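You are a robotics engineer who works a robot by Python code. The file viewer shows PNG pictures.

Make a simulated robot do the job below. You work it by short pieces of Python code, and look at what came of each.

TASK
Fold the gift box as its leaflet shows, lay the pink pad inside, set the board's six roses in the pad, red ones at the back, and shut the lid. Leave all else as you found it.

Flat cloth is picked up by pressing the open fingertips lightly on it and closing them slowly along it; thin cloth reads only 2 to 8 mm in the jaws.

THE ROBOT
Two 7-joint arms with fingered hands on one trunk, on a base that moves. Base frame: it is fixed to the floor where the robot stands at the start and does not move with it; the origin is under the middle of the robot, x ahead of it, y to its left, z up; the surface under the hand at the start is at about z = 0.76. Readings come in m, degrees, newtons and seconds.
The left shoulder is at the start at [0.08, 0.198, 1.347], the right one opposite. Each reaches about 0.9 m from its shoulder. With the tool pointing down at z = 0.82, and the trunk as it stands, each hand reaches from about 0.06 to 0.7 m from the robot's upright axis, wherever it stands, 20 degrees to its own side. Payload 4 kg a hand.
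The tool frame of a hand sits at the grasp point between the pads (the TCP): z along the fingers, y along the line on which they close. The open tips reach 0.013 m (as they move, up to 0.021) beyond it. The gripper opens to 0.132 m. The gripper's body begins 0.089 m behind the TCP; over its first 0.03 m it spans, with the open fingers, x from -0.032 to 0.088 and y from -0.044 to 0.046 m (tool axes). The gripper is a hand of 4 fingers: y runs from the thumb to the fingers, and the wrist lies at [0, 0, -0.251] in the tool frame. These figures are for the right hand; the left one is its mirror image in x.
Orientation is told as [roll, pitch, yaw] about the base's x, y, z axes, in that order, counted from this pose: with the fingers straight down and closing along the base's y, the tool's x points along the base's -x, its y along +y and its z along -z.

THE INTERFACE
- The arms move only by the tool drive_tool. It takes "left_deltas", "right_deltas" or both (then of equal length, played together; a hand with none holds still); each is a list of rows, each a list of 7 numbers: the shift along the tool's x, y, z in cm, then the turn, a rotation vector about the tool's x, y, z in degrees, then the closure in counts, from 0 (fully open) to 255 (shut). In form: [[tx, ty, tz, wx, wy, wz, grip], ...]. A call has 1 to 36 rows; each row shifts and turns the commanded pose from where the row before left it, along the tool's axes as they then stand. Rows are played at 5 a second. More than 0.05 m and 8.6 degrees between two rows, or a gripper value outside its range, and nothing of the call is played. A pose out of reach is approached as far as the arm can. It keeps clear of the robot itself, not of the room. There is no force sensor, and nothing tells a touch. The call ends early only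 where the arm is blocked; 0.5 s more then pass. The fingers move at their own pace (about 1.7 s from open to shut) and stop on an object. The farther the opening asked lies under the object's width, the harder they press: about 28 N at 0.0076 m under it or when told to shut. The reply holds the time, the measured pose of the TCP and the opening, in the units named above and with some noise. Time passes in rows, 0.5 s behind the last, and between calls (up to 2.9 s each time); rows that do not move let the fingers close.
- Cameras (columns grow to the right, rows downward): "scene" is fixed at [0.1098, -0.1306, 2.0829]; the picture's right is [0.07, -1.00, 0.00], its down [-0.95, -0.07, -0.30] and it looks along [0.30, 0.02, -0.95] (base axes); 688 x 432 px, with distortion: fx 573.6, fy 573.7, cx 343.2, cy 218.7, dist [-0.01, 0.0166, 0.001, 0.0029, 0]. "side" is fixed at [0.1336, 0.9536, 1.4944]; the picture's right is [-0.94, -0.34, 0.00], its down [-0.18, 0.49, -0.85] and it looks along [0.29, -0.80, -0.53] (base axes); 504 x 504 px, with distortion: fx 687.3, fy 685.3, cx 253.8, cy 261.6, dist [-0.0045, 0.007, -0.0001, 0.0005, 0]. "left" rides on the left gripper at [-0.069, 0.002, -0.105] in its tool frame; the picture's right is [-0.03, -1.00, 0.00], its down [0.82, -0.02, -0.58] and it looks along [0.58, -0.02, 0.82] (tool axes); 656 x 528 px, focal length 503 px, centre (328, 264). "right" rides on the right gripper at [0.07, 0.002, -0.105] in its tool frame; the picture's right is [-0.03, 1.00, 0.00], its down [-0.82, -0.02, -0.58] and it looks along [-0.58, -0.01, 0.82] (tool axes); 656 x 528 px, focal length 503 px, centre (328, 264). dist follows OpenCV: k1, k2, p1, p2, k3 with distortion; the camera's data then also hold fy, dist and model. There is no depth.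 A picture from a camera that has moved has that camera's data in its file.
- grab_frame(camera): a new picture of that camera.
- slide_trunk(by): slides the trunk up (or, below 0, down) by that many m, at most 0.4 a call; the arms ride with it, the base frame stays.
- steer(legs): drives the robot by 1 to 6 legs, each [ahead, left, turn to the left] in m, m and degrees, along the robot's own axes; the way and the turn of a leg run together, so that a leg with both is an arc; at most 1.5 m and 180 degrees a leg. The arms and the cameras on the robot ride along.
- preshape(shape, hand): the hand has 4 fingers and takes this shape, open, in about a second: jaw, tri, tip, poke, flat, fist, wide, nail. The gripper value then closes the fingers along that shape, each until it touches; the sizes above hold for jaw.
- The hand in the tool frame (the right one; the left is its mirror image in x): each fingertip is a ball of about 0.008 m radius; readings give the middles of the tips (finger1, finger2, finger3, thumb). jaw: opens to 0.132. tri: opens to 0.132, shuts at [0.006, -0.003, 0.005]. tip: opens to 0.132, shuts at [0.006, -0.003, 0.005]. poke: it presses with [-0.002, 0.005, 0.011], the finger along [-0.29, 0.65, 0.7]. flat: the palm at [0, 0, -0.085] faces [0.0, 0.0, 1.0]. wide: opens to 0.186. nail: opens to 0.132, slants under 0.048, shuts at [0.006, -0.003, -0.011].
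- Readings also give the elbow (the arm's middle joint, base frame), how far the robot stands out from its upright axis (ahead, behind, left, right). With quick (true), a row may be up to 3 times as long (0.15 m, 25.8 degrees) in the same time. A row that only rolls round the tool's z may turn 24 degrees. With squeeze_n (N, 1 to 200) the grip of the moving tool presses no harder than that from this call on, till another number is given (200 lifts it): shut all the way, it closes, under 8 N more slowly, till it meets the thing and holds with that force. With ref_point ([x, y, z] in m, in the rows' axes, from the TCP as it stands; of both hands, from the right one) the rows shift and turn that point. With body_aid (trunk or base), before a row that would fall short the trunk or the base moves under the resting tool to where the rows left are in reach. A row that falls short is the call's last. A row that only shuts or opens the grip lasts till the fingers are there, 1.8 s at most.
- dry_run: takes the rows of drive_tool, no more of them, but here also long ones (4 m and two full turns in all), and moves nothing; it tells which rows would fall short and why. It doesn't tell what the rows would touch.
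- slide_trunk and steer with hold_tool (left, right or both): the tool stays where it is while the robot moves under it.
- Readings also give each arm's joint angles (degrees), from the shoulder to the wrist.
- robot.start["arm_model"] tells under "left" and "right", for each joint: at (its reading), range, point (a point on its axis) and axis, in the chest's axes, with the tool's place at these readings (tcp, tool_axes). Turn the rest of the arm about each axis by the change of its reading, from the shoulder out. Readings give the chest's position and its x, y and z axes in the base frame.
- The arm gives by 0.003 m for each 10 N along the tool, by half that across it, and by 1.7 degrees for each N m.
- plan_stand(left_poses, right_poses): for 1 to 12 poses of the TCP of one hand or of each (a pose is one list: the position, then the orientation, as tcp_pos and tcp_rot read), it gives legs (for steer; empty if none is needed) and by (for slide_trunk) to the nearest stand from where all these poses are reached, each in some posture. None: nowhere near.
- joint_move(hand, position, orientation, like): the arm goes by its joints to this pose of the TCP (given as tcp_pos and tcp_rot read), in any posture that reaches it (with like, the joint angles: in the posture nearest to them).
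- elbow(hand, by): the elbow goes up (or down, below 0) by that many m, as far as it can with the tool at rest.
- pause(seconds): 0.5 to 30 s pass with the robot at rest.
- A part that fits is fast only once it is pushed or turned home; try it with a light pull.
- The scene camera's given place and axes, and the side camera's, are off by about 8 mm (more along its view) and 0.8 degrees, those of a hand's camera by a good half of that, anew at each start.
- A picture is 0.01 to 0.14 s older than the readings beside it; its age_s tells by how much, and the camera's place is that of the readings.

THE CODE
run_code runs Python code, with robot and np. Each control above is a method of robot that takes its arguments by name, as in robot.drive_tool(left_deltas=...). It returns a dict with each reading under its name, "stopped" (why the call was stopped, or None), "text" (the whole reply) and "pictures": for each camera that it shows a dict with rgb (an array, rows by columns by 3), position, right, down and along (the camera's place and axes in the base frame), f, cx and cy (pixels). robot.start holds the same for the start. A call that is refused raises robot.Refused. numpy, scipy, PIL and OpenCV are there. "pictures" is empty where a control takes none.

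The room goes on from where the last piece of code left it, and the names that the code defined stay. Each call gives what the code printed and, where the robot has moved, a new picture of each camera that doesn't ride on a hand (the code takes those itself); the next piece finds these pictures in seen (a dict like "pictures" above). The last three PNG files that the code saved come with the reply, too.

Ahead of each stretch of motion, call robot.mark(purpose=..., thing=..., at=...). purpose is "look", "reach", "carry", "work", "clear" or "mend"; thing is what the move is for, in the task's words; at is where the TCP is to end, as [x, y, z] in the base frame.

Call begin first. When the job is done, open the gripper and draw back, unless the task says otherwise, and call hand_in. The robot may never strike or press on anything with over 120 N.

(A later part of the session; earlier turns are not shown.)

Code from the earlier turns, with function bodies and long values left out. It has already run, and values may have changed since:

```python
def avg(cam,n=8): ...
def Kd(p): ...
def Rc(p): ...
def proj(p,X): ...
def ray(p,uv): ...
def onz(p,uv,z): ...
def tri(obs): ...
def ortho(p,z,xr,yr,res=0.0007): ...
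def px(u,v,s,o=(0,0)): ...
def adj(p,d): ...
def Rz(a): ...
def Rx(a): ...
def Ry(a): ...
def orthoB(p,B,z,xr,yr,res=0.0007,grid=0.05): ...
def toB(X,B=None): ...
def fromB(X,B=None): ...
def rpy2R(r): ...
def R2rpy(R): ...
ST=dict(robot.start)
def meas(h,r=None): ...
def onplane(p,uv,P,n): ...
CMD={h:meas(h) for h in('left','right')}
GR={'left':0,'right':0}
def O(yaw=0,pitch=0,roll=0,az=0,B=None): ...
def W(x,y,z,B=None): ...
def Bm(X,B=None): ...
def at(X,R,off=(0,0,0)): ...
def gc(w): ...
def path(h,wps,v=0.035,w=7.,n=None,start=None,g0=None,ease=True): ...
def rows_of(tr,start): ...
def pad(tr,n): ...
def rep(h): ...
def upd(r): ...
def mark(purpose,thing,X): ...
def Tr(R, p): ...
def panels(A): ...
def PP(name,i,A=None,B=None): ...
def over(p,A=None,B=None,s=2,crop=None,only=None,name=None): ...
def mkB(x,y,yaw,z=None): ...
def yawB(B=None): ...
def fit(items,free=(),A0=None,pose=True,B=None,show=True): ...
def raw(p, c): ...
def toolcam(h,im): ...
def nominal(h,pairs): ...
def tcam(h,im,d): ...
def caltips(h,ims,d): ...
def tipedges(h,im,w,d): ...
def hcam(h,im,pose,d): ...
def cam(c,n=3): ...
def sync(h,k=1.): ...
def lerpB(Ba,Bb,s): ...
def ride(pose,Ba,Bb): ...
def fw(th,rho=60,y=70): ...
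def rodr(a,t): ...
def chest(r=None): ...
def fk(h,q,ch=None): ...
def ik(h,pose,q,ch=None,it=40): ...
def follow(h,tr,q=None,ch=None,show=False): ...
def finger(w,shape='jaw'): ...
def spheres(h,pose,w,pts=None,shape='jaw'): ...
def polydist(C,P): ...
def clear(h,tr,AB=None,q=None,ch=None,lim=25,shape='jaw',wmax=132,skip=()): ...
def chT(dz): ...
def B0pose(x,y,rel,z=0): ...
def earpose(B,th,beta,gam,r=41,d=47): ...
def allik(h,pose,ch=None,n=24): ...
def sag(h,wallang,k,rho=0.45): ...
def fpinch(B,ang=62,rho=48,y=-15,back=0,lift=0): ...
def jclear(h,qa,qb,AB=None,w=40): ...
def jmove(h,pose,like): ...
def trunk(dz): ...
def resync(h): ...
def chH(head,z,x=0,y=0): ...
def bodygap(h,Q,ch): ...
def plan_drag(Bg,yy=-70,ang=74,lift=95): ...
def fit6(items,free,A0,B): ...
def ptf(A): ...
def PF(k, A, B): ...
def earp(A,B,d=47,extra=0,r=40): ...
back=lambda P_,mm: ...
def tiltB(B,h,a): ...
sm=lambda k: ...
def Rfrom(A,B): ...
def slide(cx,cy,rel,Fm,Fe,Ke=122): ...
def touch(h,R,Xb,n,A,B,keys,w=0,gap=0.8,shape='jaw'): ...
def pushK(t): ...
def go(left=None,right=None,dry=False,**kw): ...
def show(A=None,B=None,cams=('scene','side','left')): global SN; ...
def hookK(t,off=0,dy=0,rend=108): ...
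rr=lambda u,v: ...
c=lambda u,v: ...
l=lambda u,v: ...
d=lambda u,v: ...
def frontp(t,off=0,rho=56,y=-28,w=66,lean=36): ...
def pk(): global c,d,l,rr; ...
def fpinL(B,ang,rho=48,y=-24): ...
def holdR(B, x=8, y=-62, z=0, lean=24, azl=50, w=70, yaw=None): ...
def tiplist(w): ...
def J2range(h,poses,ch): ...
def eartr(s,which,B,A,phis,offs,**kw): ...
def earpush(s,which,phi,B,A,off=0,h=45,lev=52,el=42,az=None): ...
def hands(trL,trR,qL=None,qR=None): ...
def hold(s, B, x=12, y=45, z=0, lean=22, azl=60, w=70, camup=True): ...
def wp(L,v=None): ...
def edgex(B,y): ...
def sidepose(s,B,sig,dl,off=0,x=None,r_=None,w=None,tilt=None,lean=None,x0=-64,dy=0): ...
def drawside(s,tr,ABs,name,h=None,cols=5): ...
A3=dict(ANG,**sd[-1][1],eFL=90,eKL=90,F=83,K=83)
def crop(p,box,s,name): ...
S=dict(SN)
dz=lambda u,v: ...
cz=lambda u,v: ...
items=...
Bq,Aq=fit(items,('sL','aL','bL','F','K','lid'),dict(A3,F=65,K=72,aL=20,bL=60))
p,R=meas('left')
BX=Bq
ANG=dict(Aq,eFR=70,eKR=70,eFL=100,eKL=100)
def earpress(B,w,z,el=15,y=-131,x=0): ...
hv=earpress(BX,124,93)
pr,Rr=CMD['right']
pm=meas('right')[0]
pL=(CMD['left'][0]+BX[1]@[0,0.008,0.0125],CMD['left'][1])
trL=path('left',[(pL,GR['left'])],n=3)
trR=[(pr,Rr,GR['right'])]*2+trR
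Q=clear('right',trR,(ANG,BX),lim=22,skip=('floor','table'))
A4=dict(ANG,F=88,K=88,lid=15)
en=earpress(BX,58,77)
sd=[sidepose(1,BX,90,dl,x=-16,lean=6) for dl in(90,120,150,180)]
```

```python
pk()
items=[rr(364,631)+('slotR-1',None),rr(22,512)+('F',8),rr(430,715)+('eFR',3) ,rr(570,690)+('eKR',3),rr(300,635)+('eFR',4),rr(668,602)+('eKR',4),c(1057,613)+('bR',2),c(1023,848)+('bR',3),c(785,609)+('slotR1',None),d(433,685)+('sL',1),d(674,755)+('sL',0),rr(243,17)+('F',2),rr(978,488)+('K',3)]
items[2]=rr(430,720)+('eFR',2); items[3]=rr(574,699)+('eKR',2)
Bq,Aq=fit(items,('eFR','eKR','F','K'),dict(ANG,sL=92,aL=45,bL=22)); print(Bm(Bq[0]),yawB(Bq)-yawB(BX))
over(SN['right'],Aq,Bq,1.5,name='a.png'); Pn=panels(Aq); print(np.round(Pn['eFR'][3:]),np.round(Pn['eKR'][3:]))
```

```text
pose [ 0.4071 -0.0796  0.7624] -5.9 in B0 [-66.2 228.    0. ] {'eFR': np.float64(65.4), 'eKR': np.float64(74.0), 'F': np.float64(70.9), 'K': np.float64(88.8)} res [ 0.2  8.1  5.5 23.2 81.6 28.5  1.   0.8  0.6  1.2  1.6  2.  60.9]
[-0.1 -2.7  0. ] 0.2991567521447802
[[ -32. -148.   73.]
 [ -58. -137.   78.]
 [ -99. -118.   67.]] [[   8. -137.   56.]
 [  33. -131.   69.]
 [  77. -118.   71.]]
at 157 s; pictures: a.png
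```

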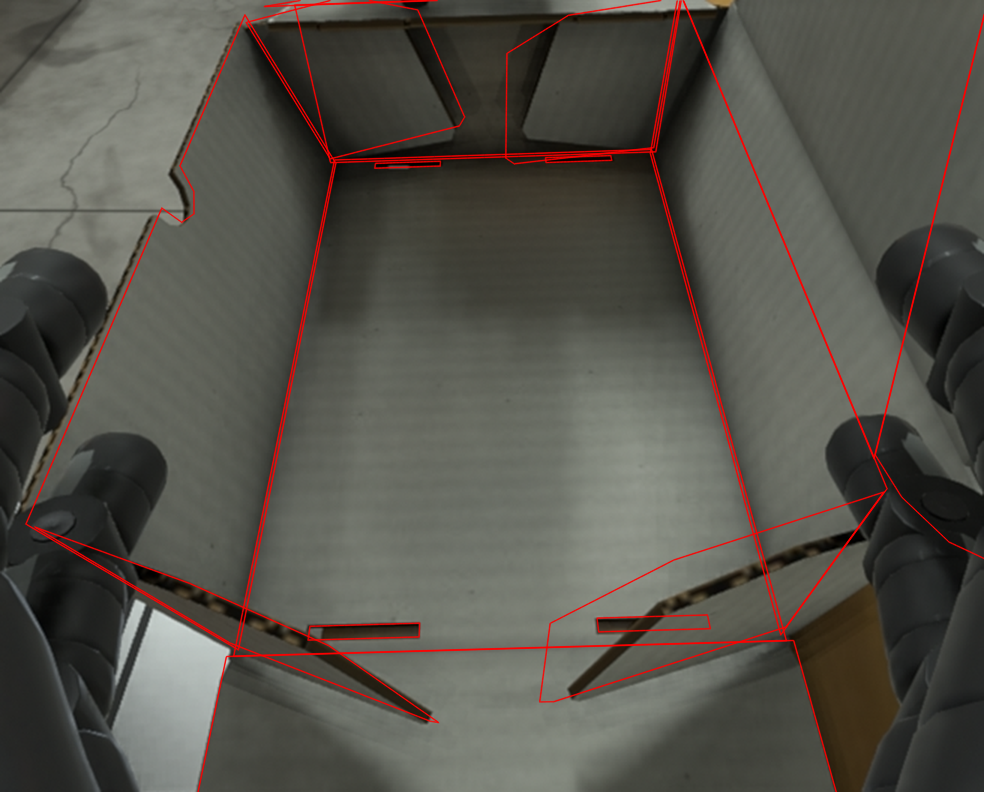

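```python
items[4]=rr(312,638)+('eFR',3); items[5]=rr(663,606)+('eKR',3); items[2]=rr(430,716)+('eFR',2); items[3]=rr(572,693)+('eKR',2)
Bq,Aq=fit(items,('eFR','eKR','F','K'),dict(ANG,sL=92,aL=45,bL=22)); print(Bm(Bq[0]),yawB(Bq)-yawB(BX))
over(SN['right'],Aq,Bq,1.5,name='a.png'); Pn=panels(Aq); print(np.round(Pn['eFR'][3:]),np.round(Pn['eKR'][3:]))
BX=Bq; ANG=dict(Aq); sync('right')
pp=[earpress(BX,w_,z_,y=-133) for w_,z_ in[(122,86),(108,84),(90,82),(68,79.5)]]
for P_,th in zip(pp,[70,72,79,86]): clear('right',[P_],(dict(ANG,F=th,K=max(th,72)),BX),lim=8)
```

```text
pose [ 0.4077 -0.0778  0.7624] -6.1 in B0 [-65.9 229.9   0. ] {'eFR': np.float64(64.4), 'eKR': np.float64(69.0), 'F': np.float64(69.3), 'K': np.float64(72.6)} res [4.7 2.5 0.4 0.8 0.1 0.3 0.5 0.4 0.2 1.3 0.6 2.3 0.2]
[ 0.3 -0.8  0. ] 0.026672985007204275
[[ -35. -149.   74.]
 [ -61. -138.   78.]
 [-101. -118.   66.]] [[  29. -143.   72.]
 [  55. -134.   78.]
 [  97. -118.   68.]]
right maxerr 0.0 at 0 margins [ 84.  69.  44.  19.  40.  21. 138.] end [  23.    3.   51.   21.  124. -143.   34.] maxstep 0
   {'eFR/tip': (2, 0), 'eKR/tip': (2, 0), 'eFR/fing': (6, 0)}
right maxerr 0.0 at 0 margins [ 84.  70.  45.  19.  40.  21. 138.] end [  23.    4.   50.   21.  124. -143.   34.] maxstep 0
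   {'eKR/tip': (-1, 0), 'eFR/tip': (0, 0), 'eFR/fing': (4, 0), 'eKR/fing': (6, 0)}
right maxerr 0.0 at 0 margins [ 84.  70.  46.  19.  41.  21. 139.] end [  23.    4.   49.   21.  123. -143.   33.] maxstep 0
   {'eKR/tip': (-1, 0), 'eFR/tip': (1, 0), 'eFR/fing': (4, 0), 'eKR/fing': (7, 0)}
right maxerr 0.0 at 0 margins [ 84.  70.  46.  19.  41.  21. 139.] end [  23.    4.   49.   21.  123. -143.   33.] maxstep 0
   {'eKR/tip': (0, 0), 'eFR/tip': (2, 0), 'dR/fing': (2, 0), 'eFR/fing': (5, 0), 'eKR/fing': (7, 0)}
at 157 s; pictures: a.png
```

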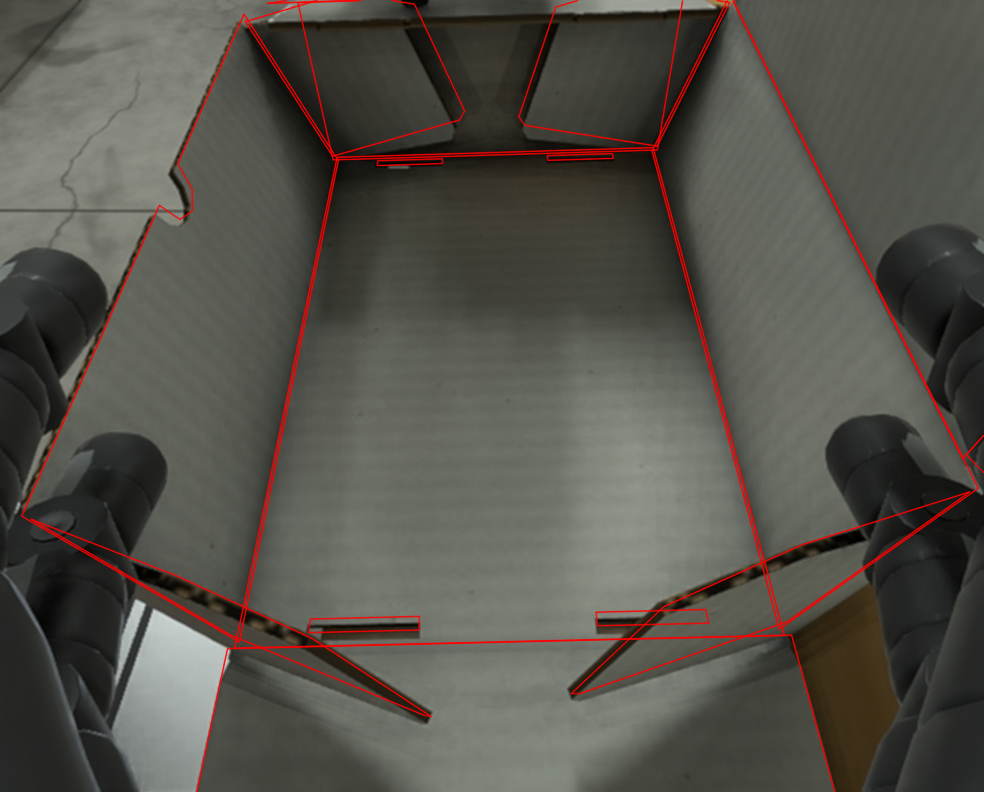

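```python
pp=[earpress(BX,w_,z_,y=-133,x=x_) for w_,z_,x_ in[(123,87,-2.5),(122,83.5,-2.5),(114,82.8,-2.2),(106,82,-1.9),(99,81.1,-1.5),(92,80.1,-1.2),(85,79,-.8),(78,77.7,-.5)]]
mark('work','gift box front and back walls',pp[-1][0]); r=go(right=pp,squeeze_n=20)
print(ST['right_fingertips'])
show(dict(ANG,F=88,K=88,eFL=92,eKL=92),BX,['scene','side','right'])
```

```text
right tcp(box) [  -0.7 -121.5   95.4] err [-0.2  1.1  1.9] [-0.2 -0.  -0.1] open 0.0744 q [23.2, 3.0, 50.0, 21.9, 123.0, -142.5, 32.9]
[[0.0186, 0.0397, 0.0052], [-0.0181, 0.0421, 0.005], [-0.0178, -0.0426, 0.0053], [0.0177, -0.0433, 0.0049]]
at 161 s; pictures: scene, side, a.png, b.png, c.png
```

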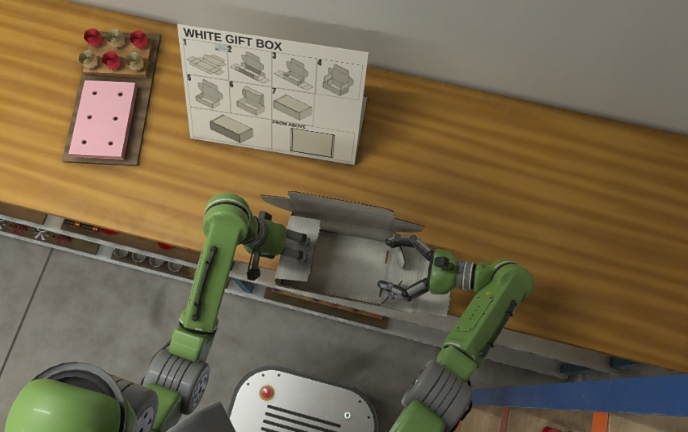

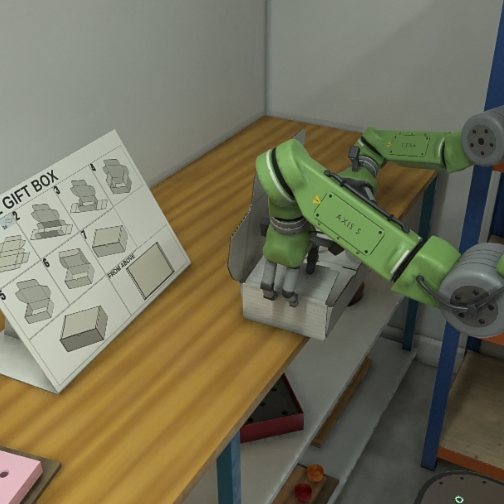

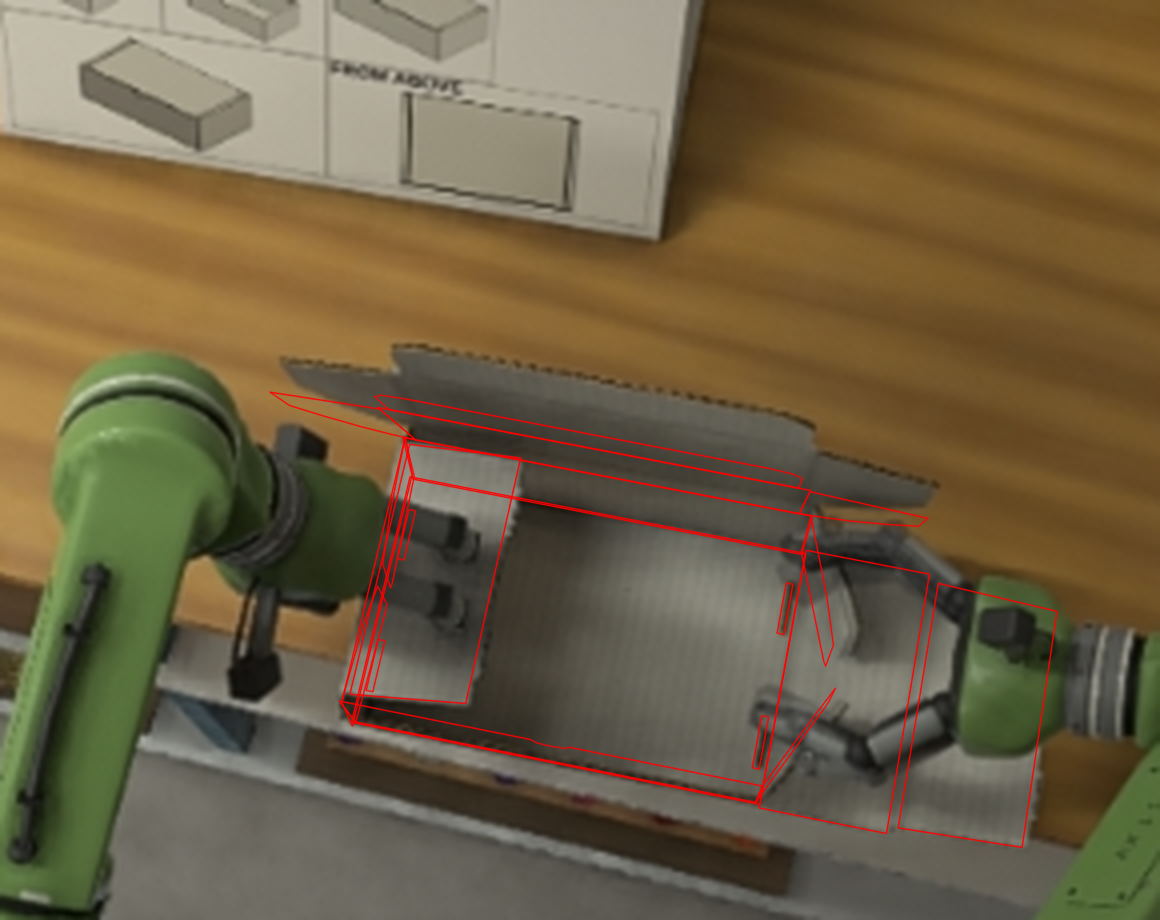

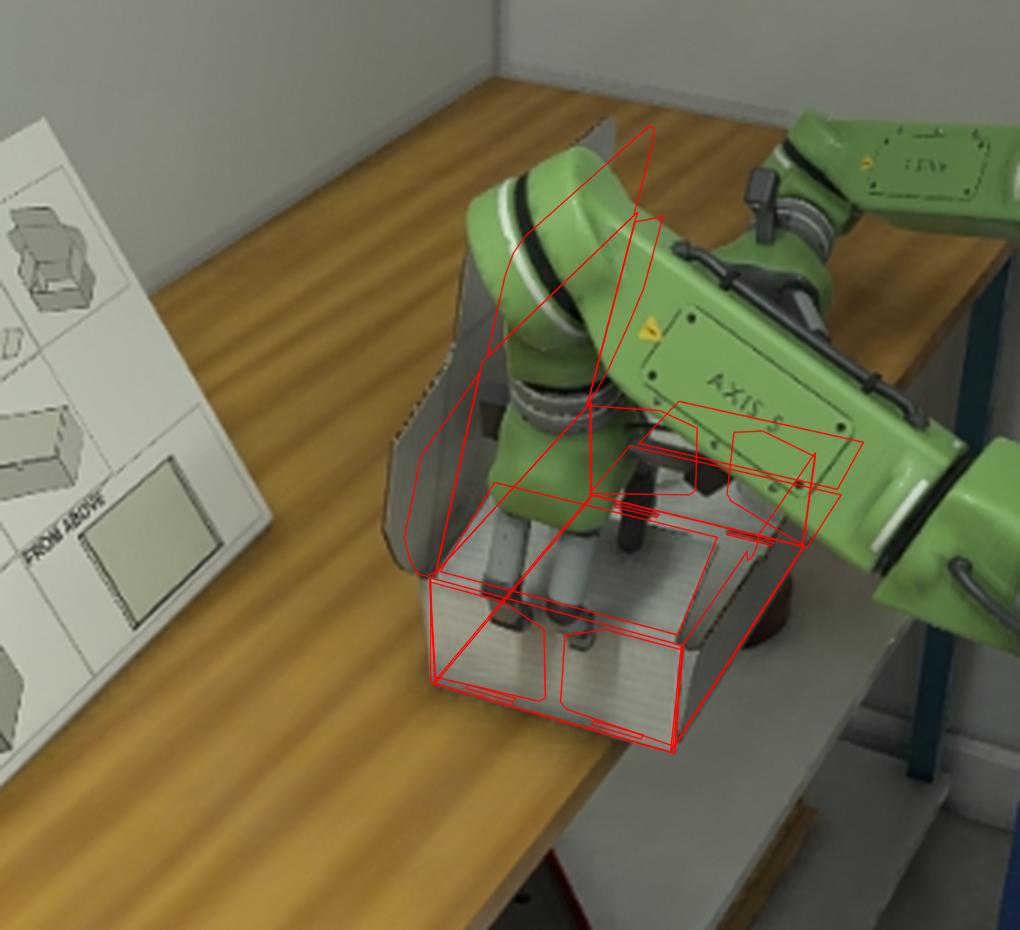

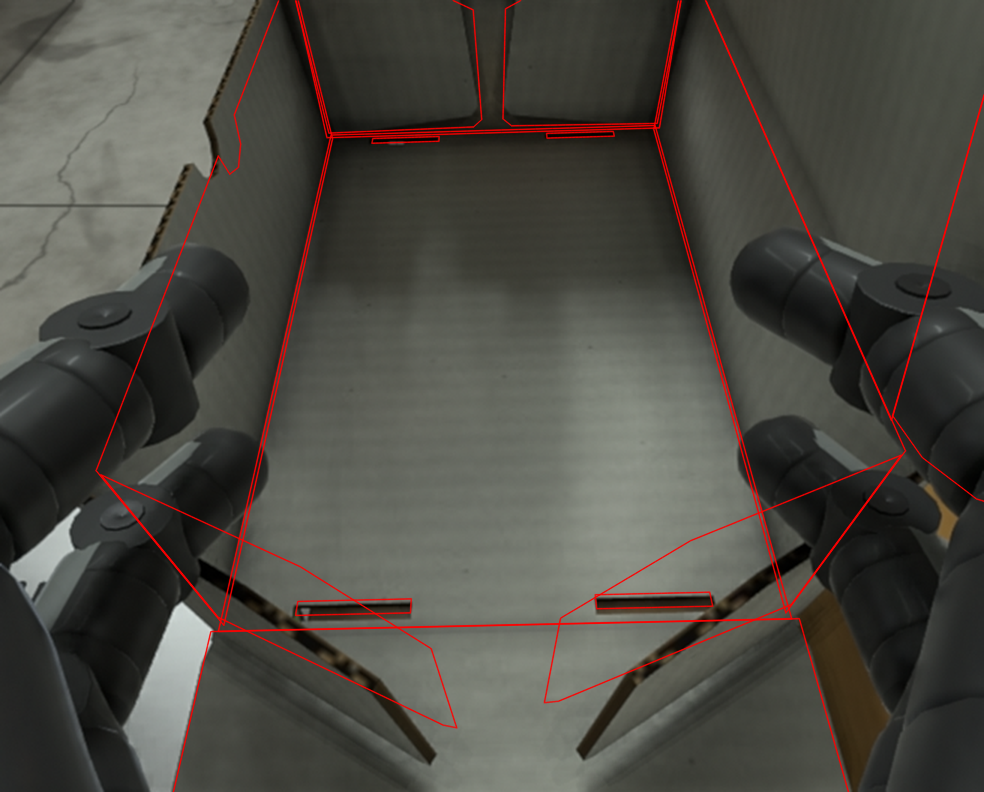

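```python
pk()
items=[rr(654,603)+('slotR1',None),rr(354,608)+('slotR-1',None),rr(433,760)+('eFR',2),rr(378,685)+('eFR',3),rr(580,754)+('eKR',2),rr(636,680)+('eKR',3),rr(252,0)+('F',(2,3)),rr(207,120)+('F',(2,3)),rr(152,245)+('F',(7,8)),rr(475,120)+('eFL',2),rr(509,120)+('eKL',2),c(1057,613)+('bR',2),c(1023,848)+('bR',3),d(433,684)+('sL',1),d(674,753)+('sL',0),d(420,574)+('K',2),c(938,485)+('dR',5),c(281,358)+('dL',5)]
Bq,Aq=fit(items,('eFR','eKR','F','K','lid','eFL','eKL'),dict(ANG,F=83,K=83,eFL=92,eKL=92)); print(Bm(Bq[0]),yawB(Bq)-yawB(BX))
over(SN['right'],Aq,Bq,1.5,name='a.png'); clear('right',[meas('right')+(gc(68),)],(Aq,Bq),lim=12);
```

```text
pose [ 0.4072 -0.0789  0.7624] -5.9 in B0 [-66.2 228.8   0. ] {'eFR': np.float64(58.1), 'eKR': np.float64(58.1), 'F': np.float64(82.9), 'K': np.float64(82.6), 'lid': np.float64(13.4), 'eFL': np.float64(100.0), 'eKL': np.float64(101.6)} res [0.2 2.1 0.7 2.3 1.2 1.3 3.7 1.4 2.8 0.7 1.  0.8 0.5 0.8 0.8 0.7 0.9 0.6]
[-0.3 -1.1  0. ] 0.1976338395650643
right maxerr 0.0 at 0 margins [ 84.  70.  46.  20.  41.  22. 139.] end [  23.    4.   49.   22.  123. -142.   33.] maxstep 0
   {'eFR/fing': (1, 0), 'eKR/fing': (2, 0), 'eFR/tip': (3, 0), 'eKR/tip': (3, 0), 'dR/fing': (11, 0)}
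at 161 s; pictures: a.png
```

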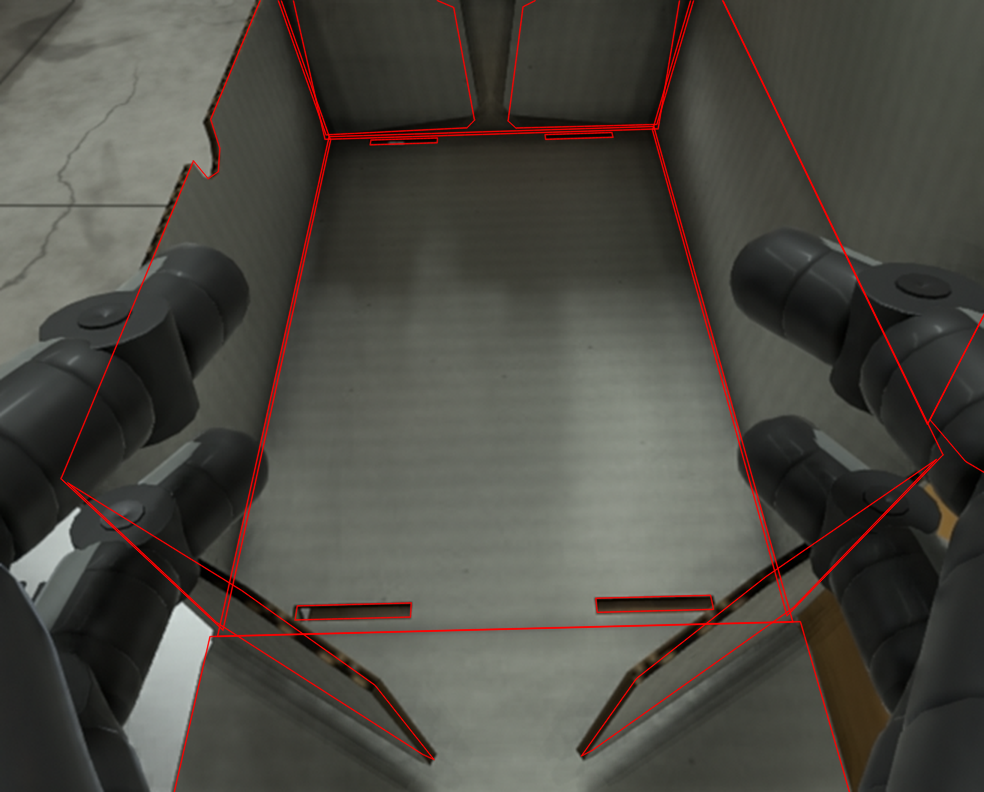

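```python
BX=Bq; ANG=dict(Aq); p0,R0_=CMD['right']
pp=[(p0+BX[1]@np.array([0,1.0*i,-0.8*i])/1000,R0_,gc(78-4.6*i)) for i in(1,2,3)]
pL=(CMD['left'][0]+BX[1]@[0,0.0015,0],CMD['left'][1],GR['left'])
r=go(right=pp,left=[pL]); print(ST['right_fingertips'])
show(dict(ANG,F=88,K=88,eFL=92,eKL=92,sL=90),BX,['scene','side','right'])
```

```text
left tcp(box) [ -7.7 106.5  95.7] err [-1.  -0.1  2.5] [-0.5 -0.3  0. ] open 0.0575 q [-3.4, -22.7, 56.6, 80.0, 68.1, -133.1, -27.1]
right tcp(box) [  -0.4 -118.6   92.8] err [ 0.2 -0.2  1.7] [-0.1  0.1 -0.1] open 0.0554 q [22.9, 2.8, 49.6, 22.2, 122.5, -141.7, 32.3]
[[0.0182, 0.0309, 0.0045], [-0.0177, 0.0347, 0.0039], [-0.0179, -0.0327, 0.0041], [0.0182, -0.0356, 0.0043]]
at 163 s; pictures: scene, side, a.png, b.png, c.png
```

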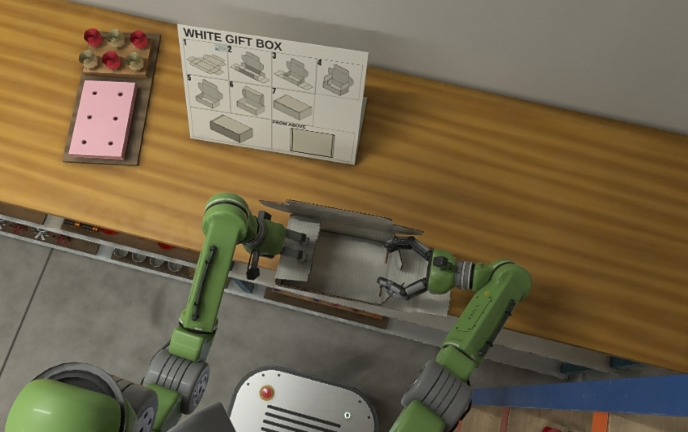

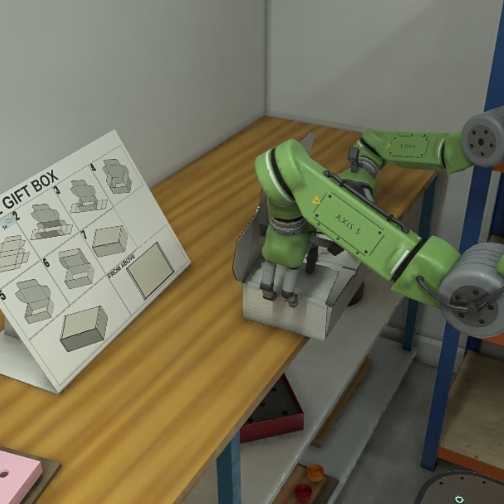

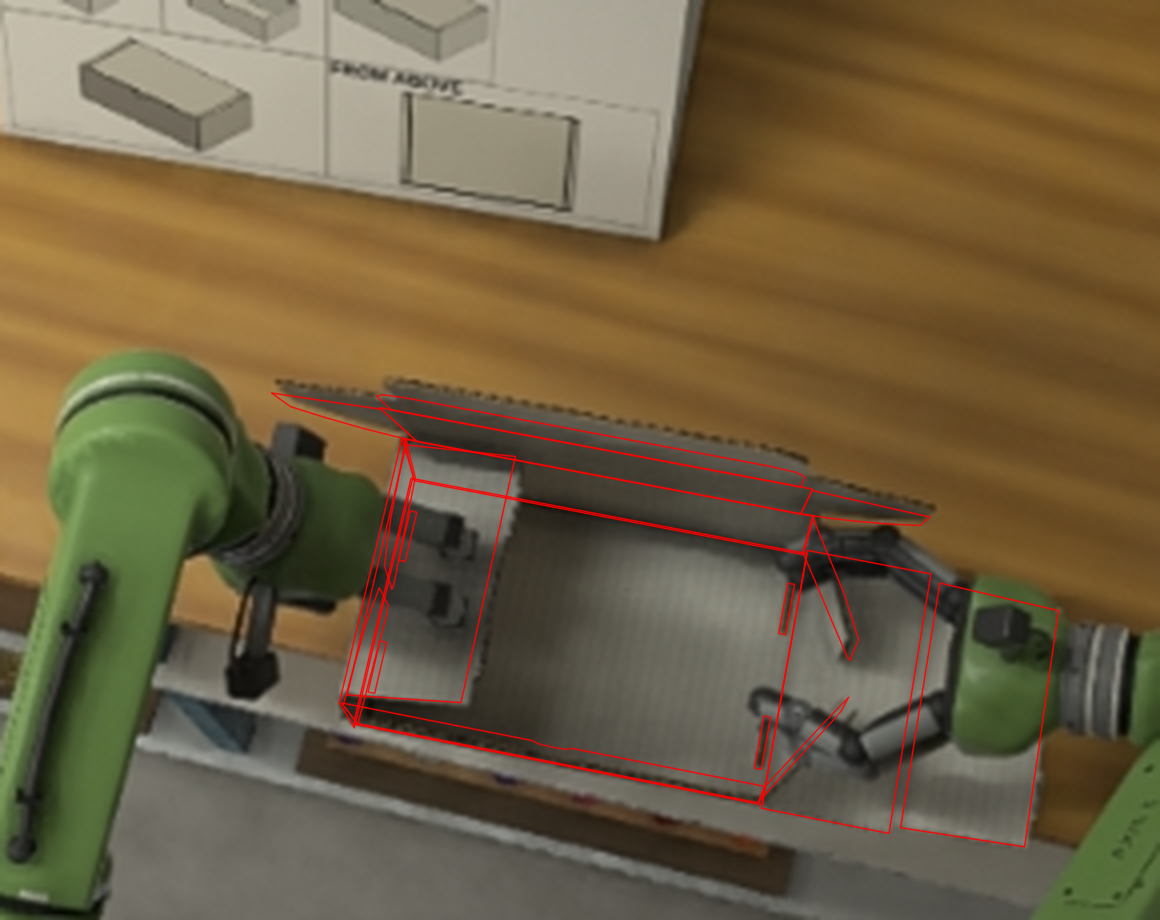

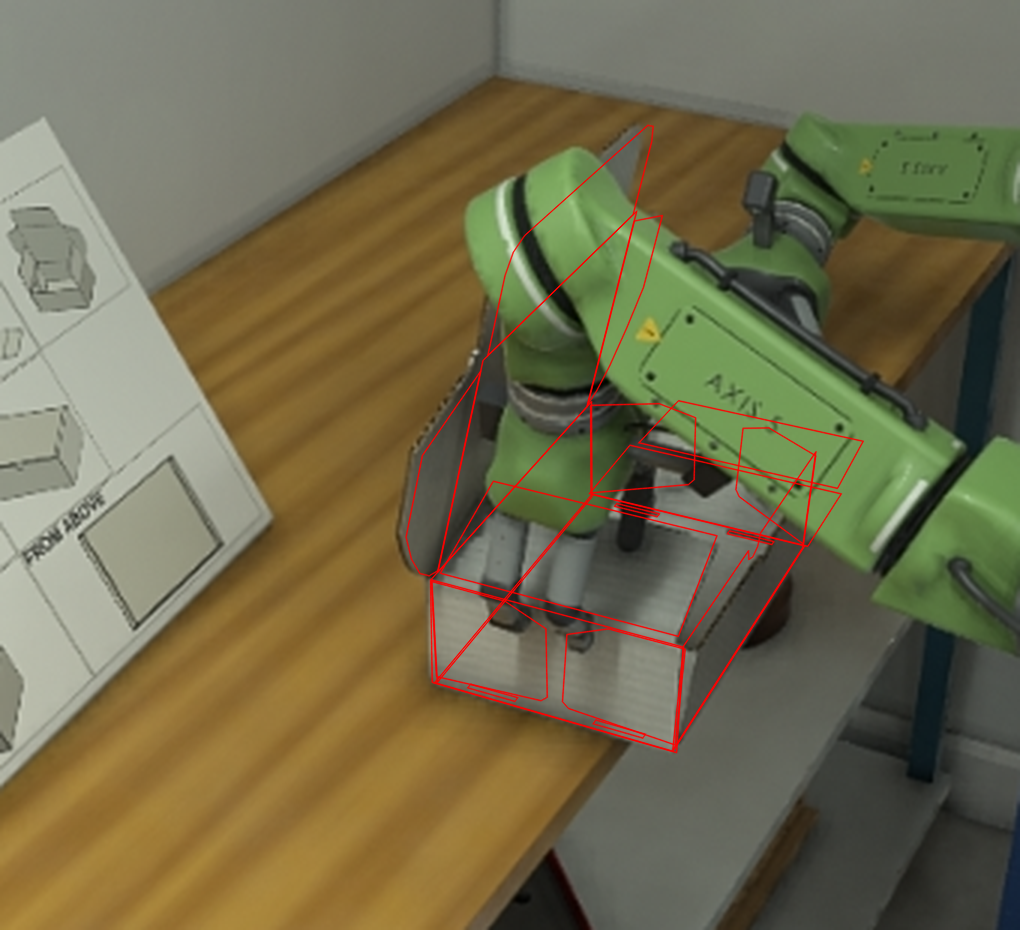

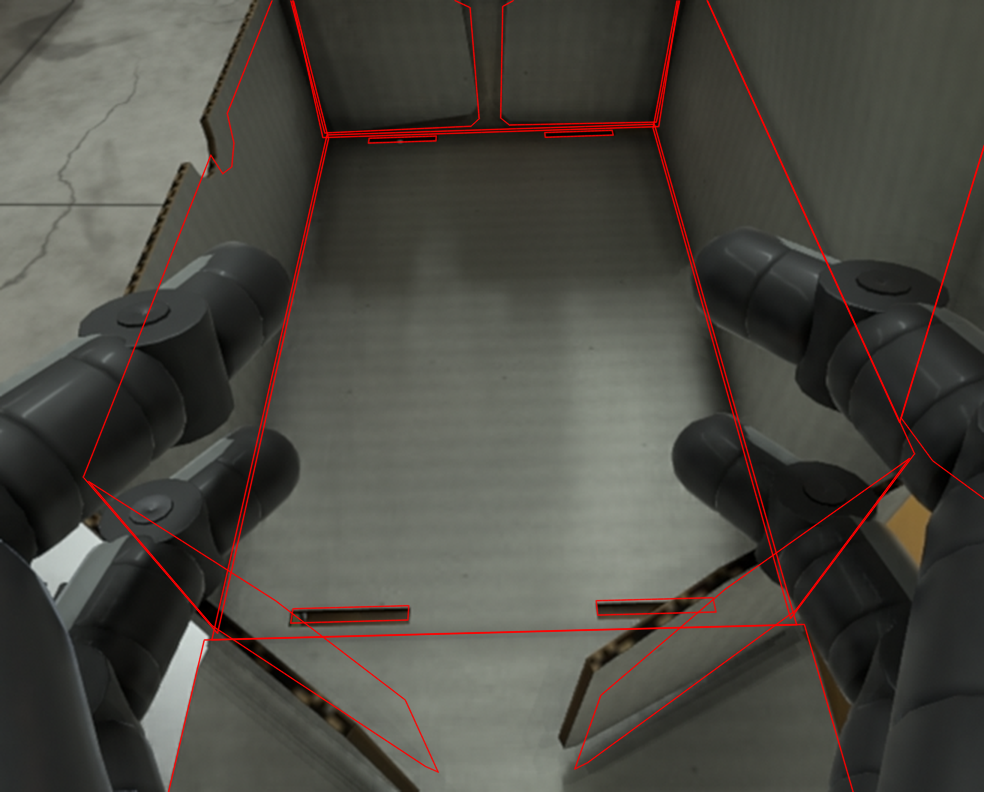

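```python
pk()
items=[rr(655,608)+('slotR1',None),rr(351,615)+('slotR-1',None),rr(563,742)+('eKR',2),rr(590,663)+('eKR',3),rr(345,733)+('eFR',3),rr(251,0)+('F',(2,3)),rr(204,120)+('F',(2,3)),rr(135,280)+('F',(7,8)),c(1057,613)+('bR',2),c(1023,848)+('bR',3),d(433,684)+('sL',1),d(674,753)+('sL',0),d(428,575)+('K',2),c(935,509)+('dR',5),c(276,382)+('dL',5)]
Bq,Aq=fit(items,('eFR','eKR','F','K','lid'),dict(ANG,F=83,K=87)); print(Bm(Bq[0]),yawB(Bq)-yawB(BX))
BX=Bq; ANG=dict(Aq,eFL=91,eKL=91); sync('left',0.5)
sd=[sidepose(1,BX,90,dl,x=x_,lean=6) for dl,x_ in[(85,-8),(95,-10),(108,-12),(120,-14),(135,-15),(150,-16)]]
tr=path('left',wp([a[0] for a in sd],0.012),w=5); print(len(tr),[Bm(t[0]).tolist() for t in tr],[round(132*(1-t[2]/255)) for t in tr],Bm(CMD['left'][0]))
Q=clear('left',tr,(ANG,BX),lim=25,skip=('sL','bL','eFL','eKL'))
r=go(left=tr,dry=True)
```

```text
pose [ 0.4072 -0.0793  0.7624] -5.8 in B0 [-66.1 228.4   0. ] {'eFR': np.float64(52.4), 'eKR': np.float64(63.1), 'F': np.float64(83.0), 'K': np.float64(86.7), 'lid': np.float64(13.1)} res [1.  0.7 0.9 0.3 0.5 1.7 0.2 0.3 1.  0.8 0.8 1.1 0.9 1.  0.7]
[ 0.  -0.5  0. ] 0.10447509880878769
8 [[-7.7, 103.4, 89.7], [-9.0, 99.7, 82.8], [-10.7, 98.5, 77.6], [-12.4, 97.8, 70.1], [-14.3, 98.1, 62.5], [-15.5, 100.2, 52.3], [-16.2, 103.2, 43.1], [-16.6, 105.3, 38.5]] [56, 55, 54, 53, 51, 45, 38, 34] [ -7.1 107.1  94.5]
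left maxerr 0.1 at 7 margins [ 90.  43.  40.  66.  96.  34. 141.] end [ -17.  -18.   48.   78.   43. -128.  -24.] maxstep 5.0
   {'floor/tip': (24, 7)}
dry 8 every row is in reach
left fingertips at the last pose, as now bent (base frame): [[0.381, -0.006, 0.794], [0.416, -0.009, 0.799], [0.424, 0.063, 0.798], [0.387, 0.067, 0.794]]
at 163 s; pictures: scene, side
```

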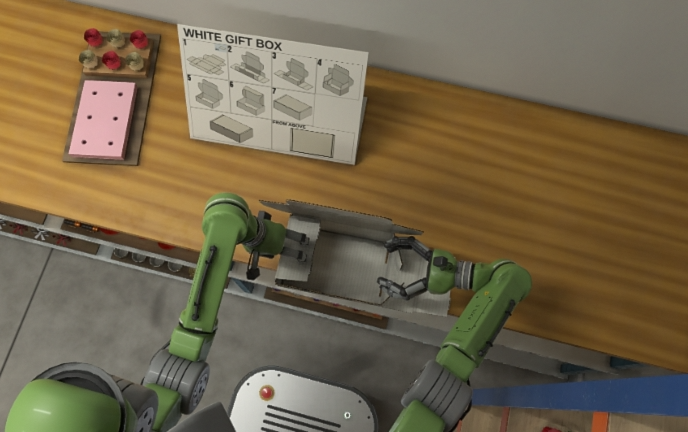

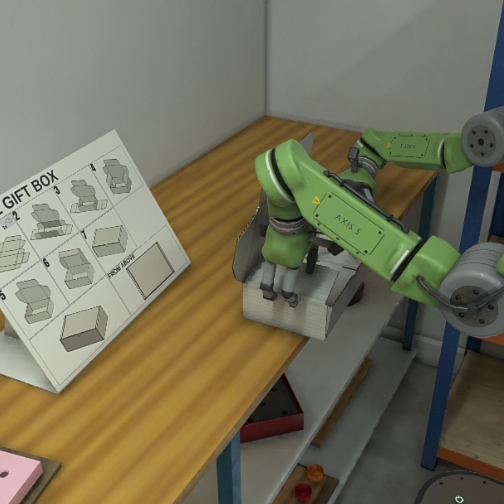

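```python
mark('work','gift box left inner flap',tr[-1][0]); r=go(left=tr[:3],squeeze_n=15); print(ST['left_fingertips'])
ez=(meas('left')[0]-CMD['left'][0])[2]*1000
if ez<4.5: r=go(left=tr[3:]); print(ST['left_fingertips'])
A5=dict(ANG,**sd[-1][1]) if ez<4.5 else dict(ANG,sL=90,aL=60,bL=40)
show(A5,BX,['scene','left','right'])
```

```text
left tcp(box) [-9.7 98.8 78.2] err [1.  0.3 0.6] [-0.4 -0.4  0. ] open 0.0556 q [-6.3, -23.3, 53.3, 81.6, 61.2, -126.8, -29.6]
[[-0.0176, 0.0351, 0.0055], [0.0175, 0.0361, 0.0053], [0.0182, -0.0353, 0.005], [-0.0193, -0.0358, 0.0045]]
left tcp(box) [-16.1 105.3  40.7] err [0.5 0.1 2.2] [-0.6 -0.6  0.3] open 0.029 q [-17.1, -19.9, 48.9, 78.2, 42.5, -126.0, -25.2]
[[-0.0183, 0.0165, 0.0031], [0.018, 0.0155, 0.0032], [0.018, -0.0163, 0.0029], [-0.0194, -0.0189, 0.0029]]
at 167 s; pictures: scene, side, a.png, b.png, c.png
```

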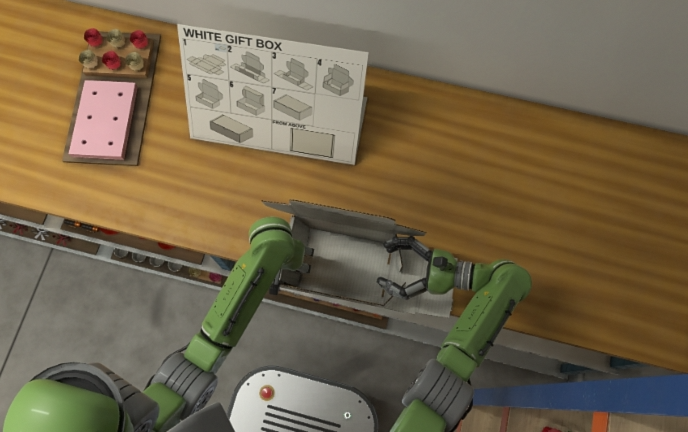

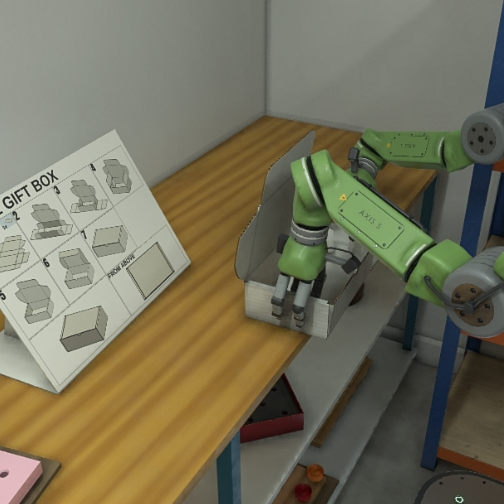

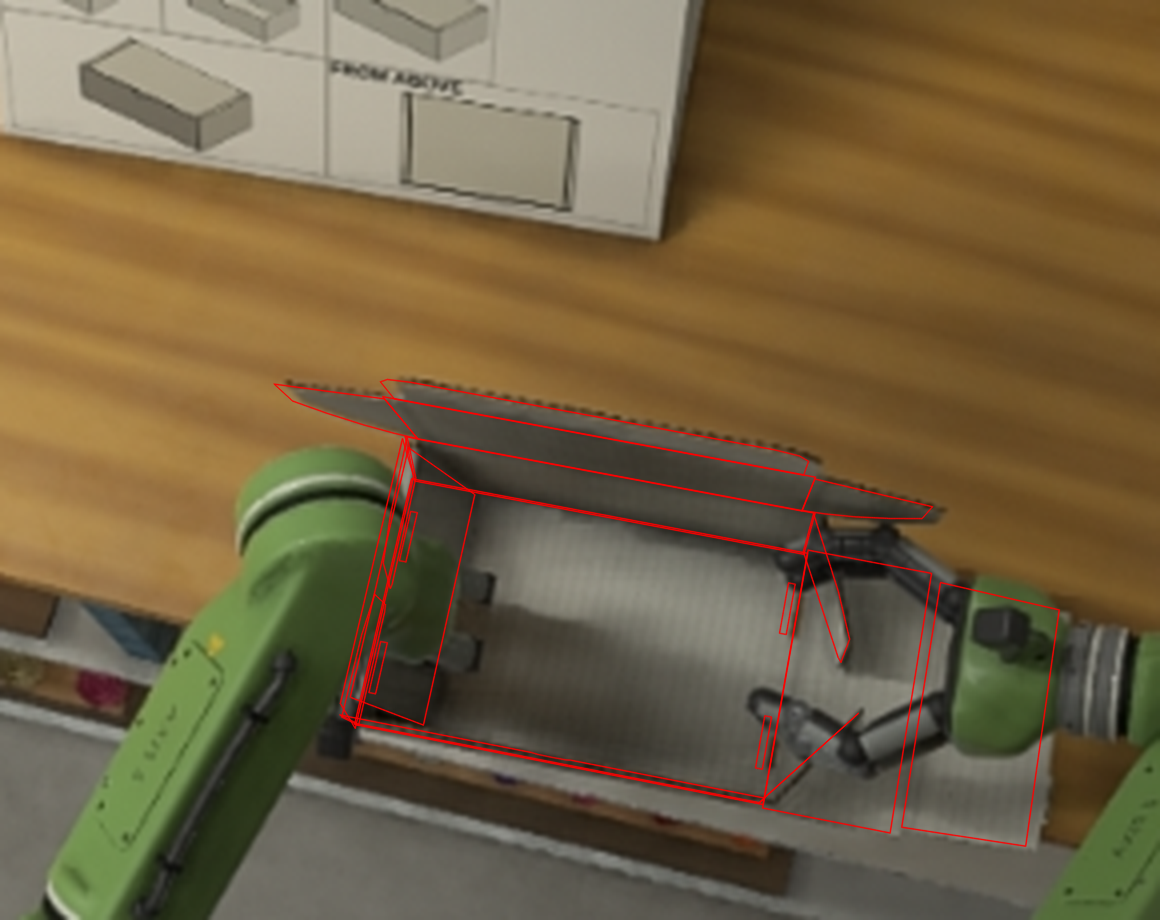

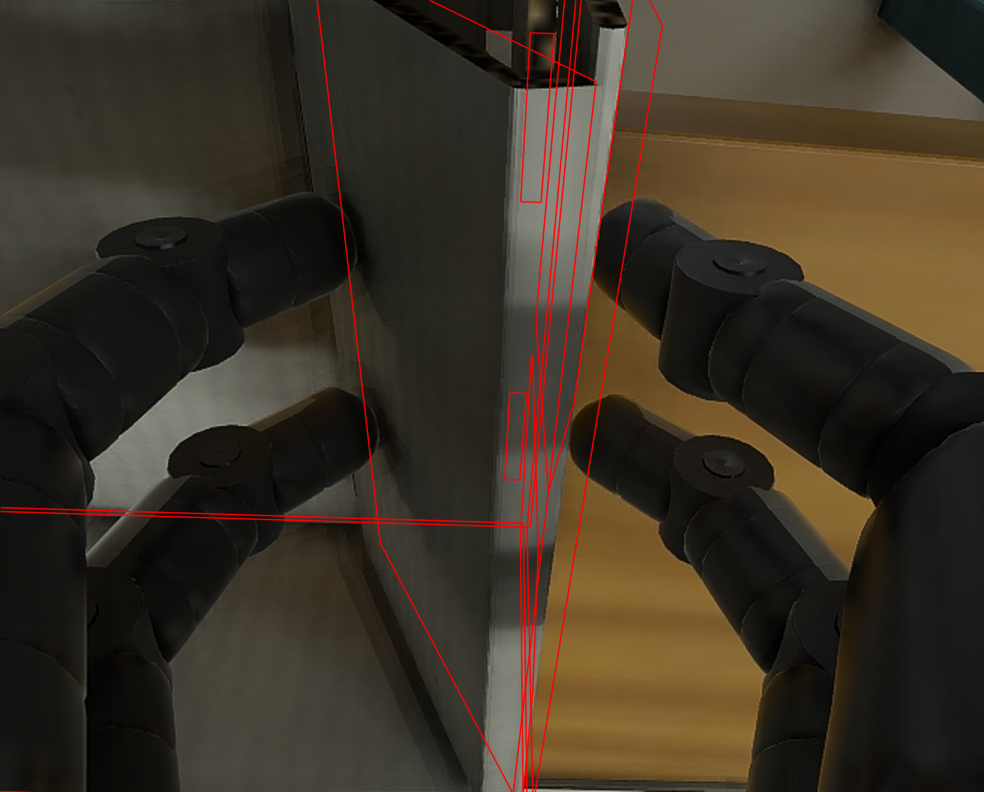

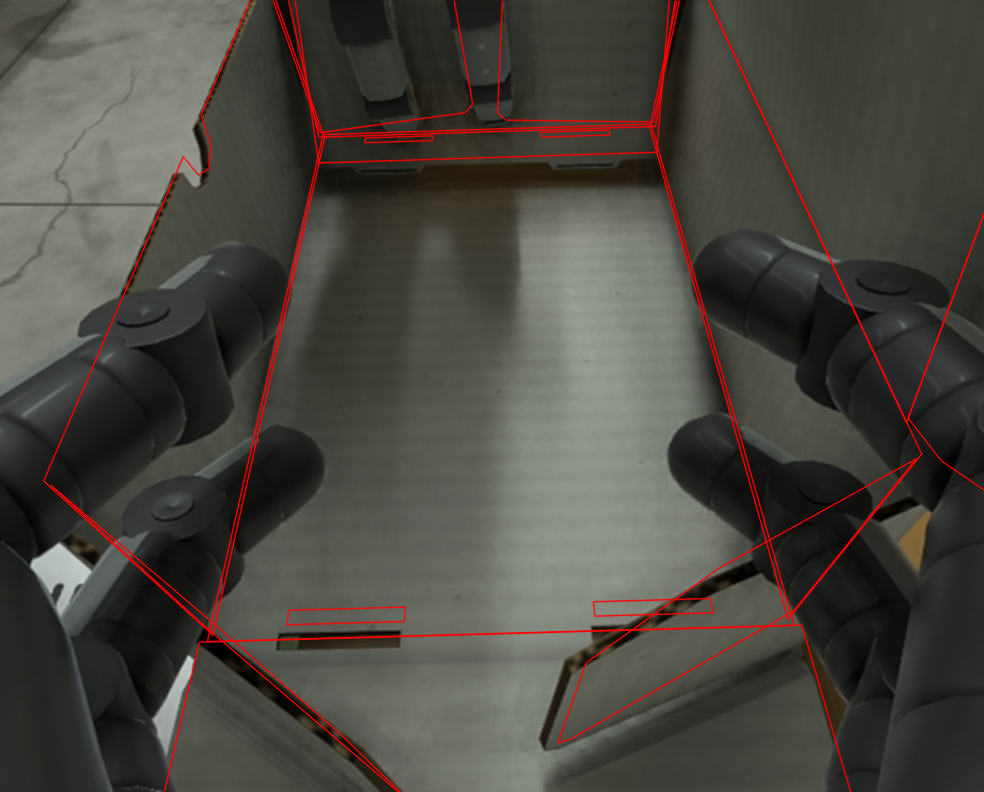

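```python
pk()
items=[rr(339,641)+('slotR-1',None),rr(545,748)+('eKR',2),rr(567,664)+('eKR',3),rr(249,0)+('F',(2,3)),rr(195,126)+('F',(2,3)),rr(127,285)+('F',(7,8)),c(1039,847)+('bR',3),c(944,512)+('dR',5),c(285,383)+('dL',5),rr(450,168)+('bL',(2,3)),rr(640,161)+('bL',(2,3)),l(622,27)+('sL',3),l(520,86)+('bL',0),rr(350,750)+('eFR',(4,3)),rr(250,675)+('eFR',(4,5))]
Bq,Aq=fit(items,('eFR','eKR','F','K','lid','aL','bL'),A5); print(Bm(Bq[0]),yawB(Bq)-yawB(BX))
over(SN['right'],Aq,Bq,1.5,name='a.png'); over(SN['left'],Aq,Bq,1.5,name='b.png'); SN['side']=cam('side'); over(SN['side'],Aq,Bq,7,crop=(220,240,380,360),name='c.png')
p,R=meas('left'); print([Bm(p+R@np.array(t),Bq).tolist() for t in ST['left_fingertips']])
```

```text
pose [ 0.4064 -0.0855  0.7624] -6.1 in B0 [-65.9 222.1   0. ] {'eFR': np.float64(55.8), 'eKR': np.float64(68.0), 'F': np.float64(82.9), 'K': np.float64(86.6), 'lid': np.float64(13.1), 'aL': np.float64(86.2), 'bL': np.float64(58.5)} res [ 2.5  1.9  1.5  0.7  0.1  0.9  1.2  0.4  0.6  1.   0.1 25.   1.7  0.8
  1. ]
[-0.2 -6.2  0. ] -0.26015265823095657
[[-34.1, 94.8, 35.7], [1.9, 96.2, 39.7], [1.6, 128.0, 39.7], [-35.6, 130.2, 35.4]]
at 167 s; pictures: a.png, b.png, c.png
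```

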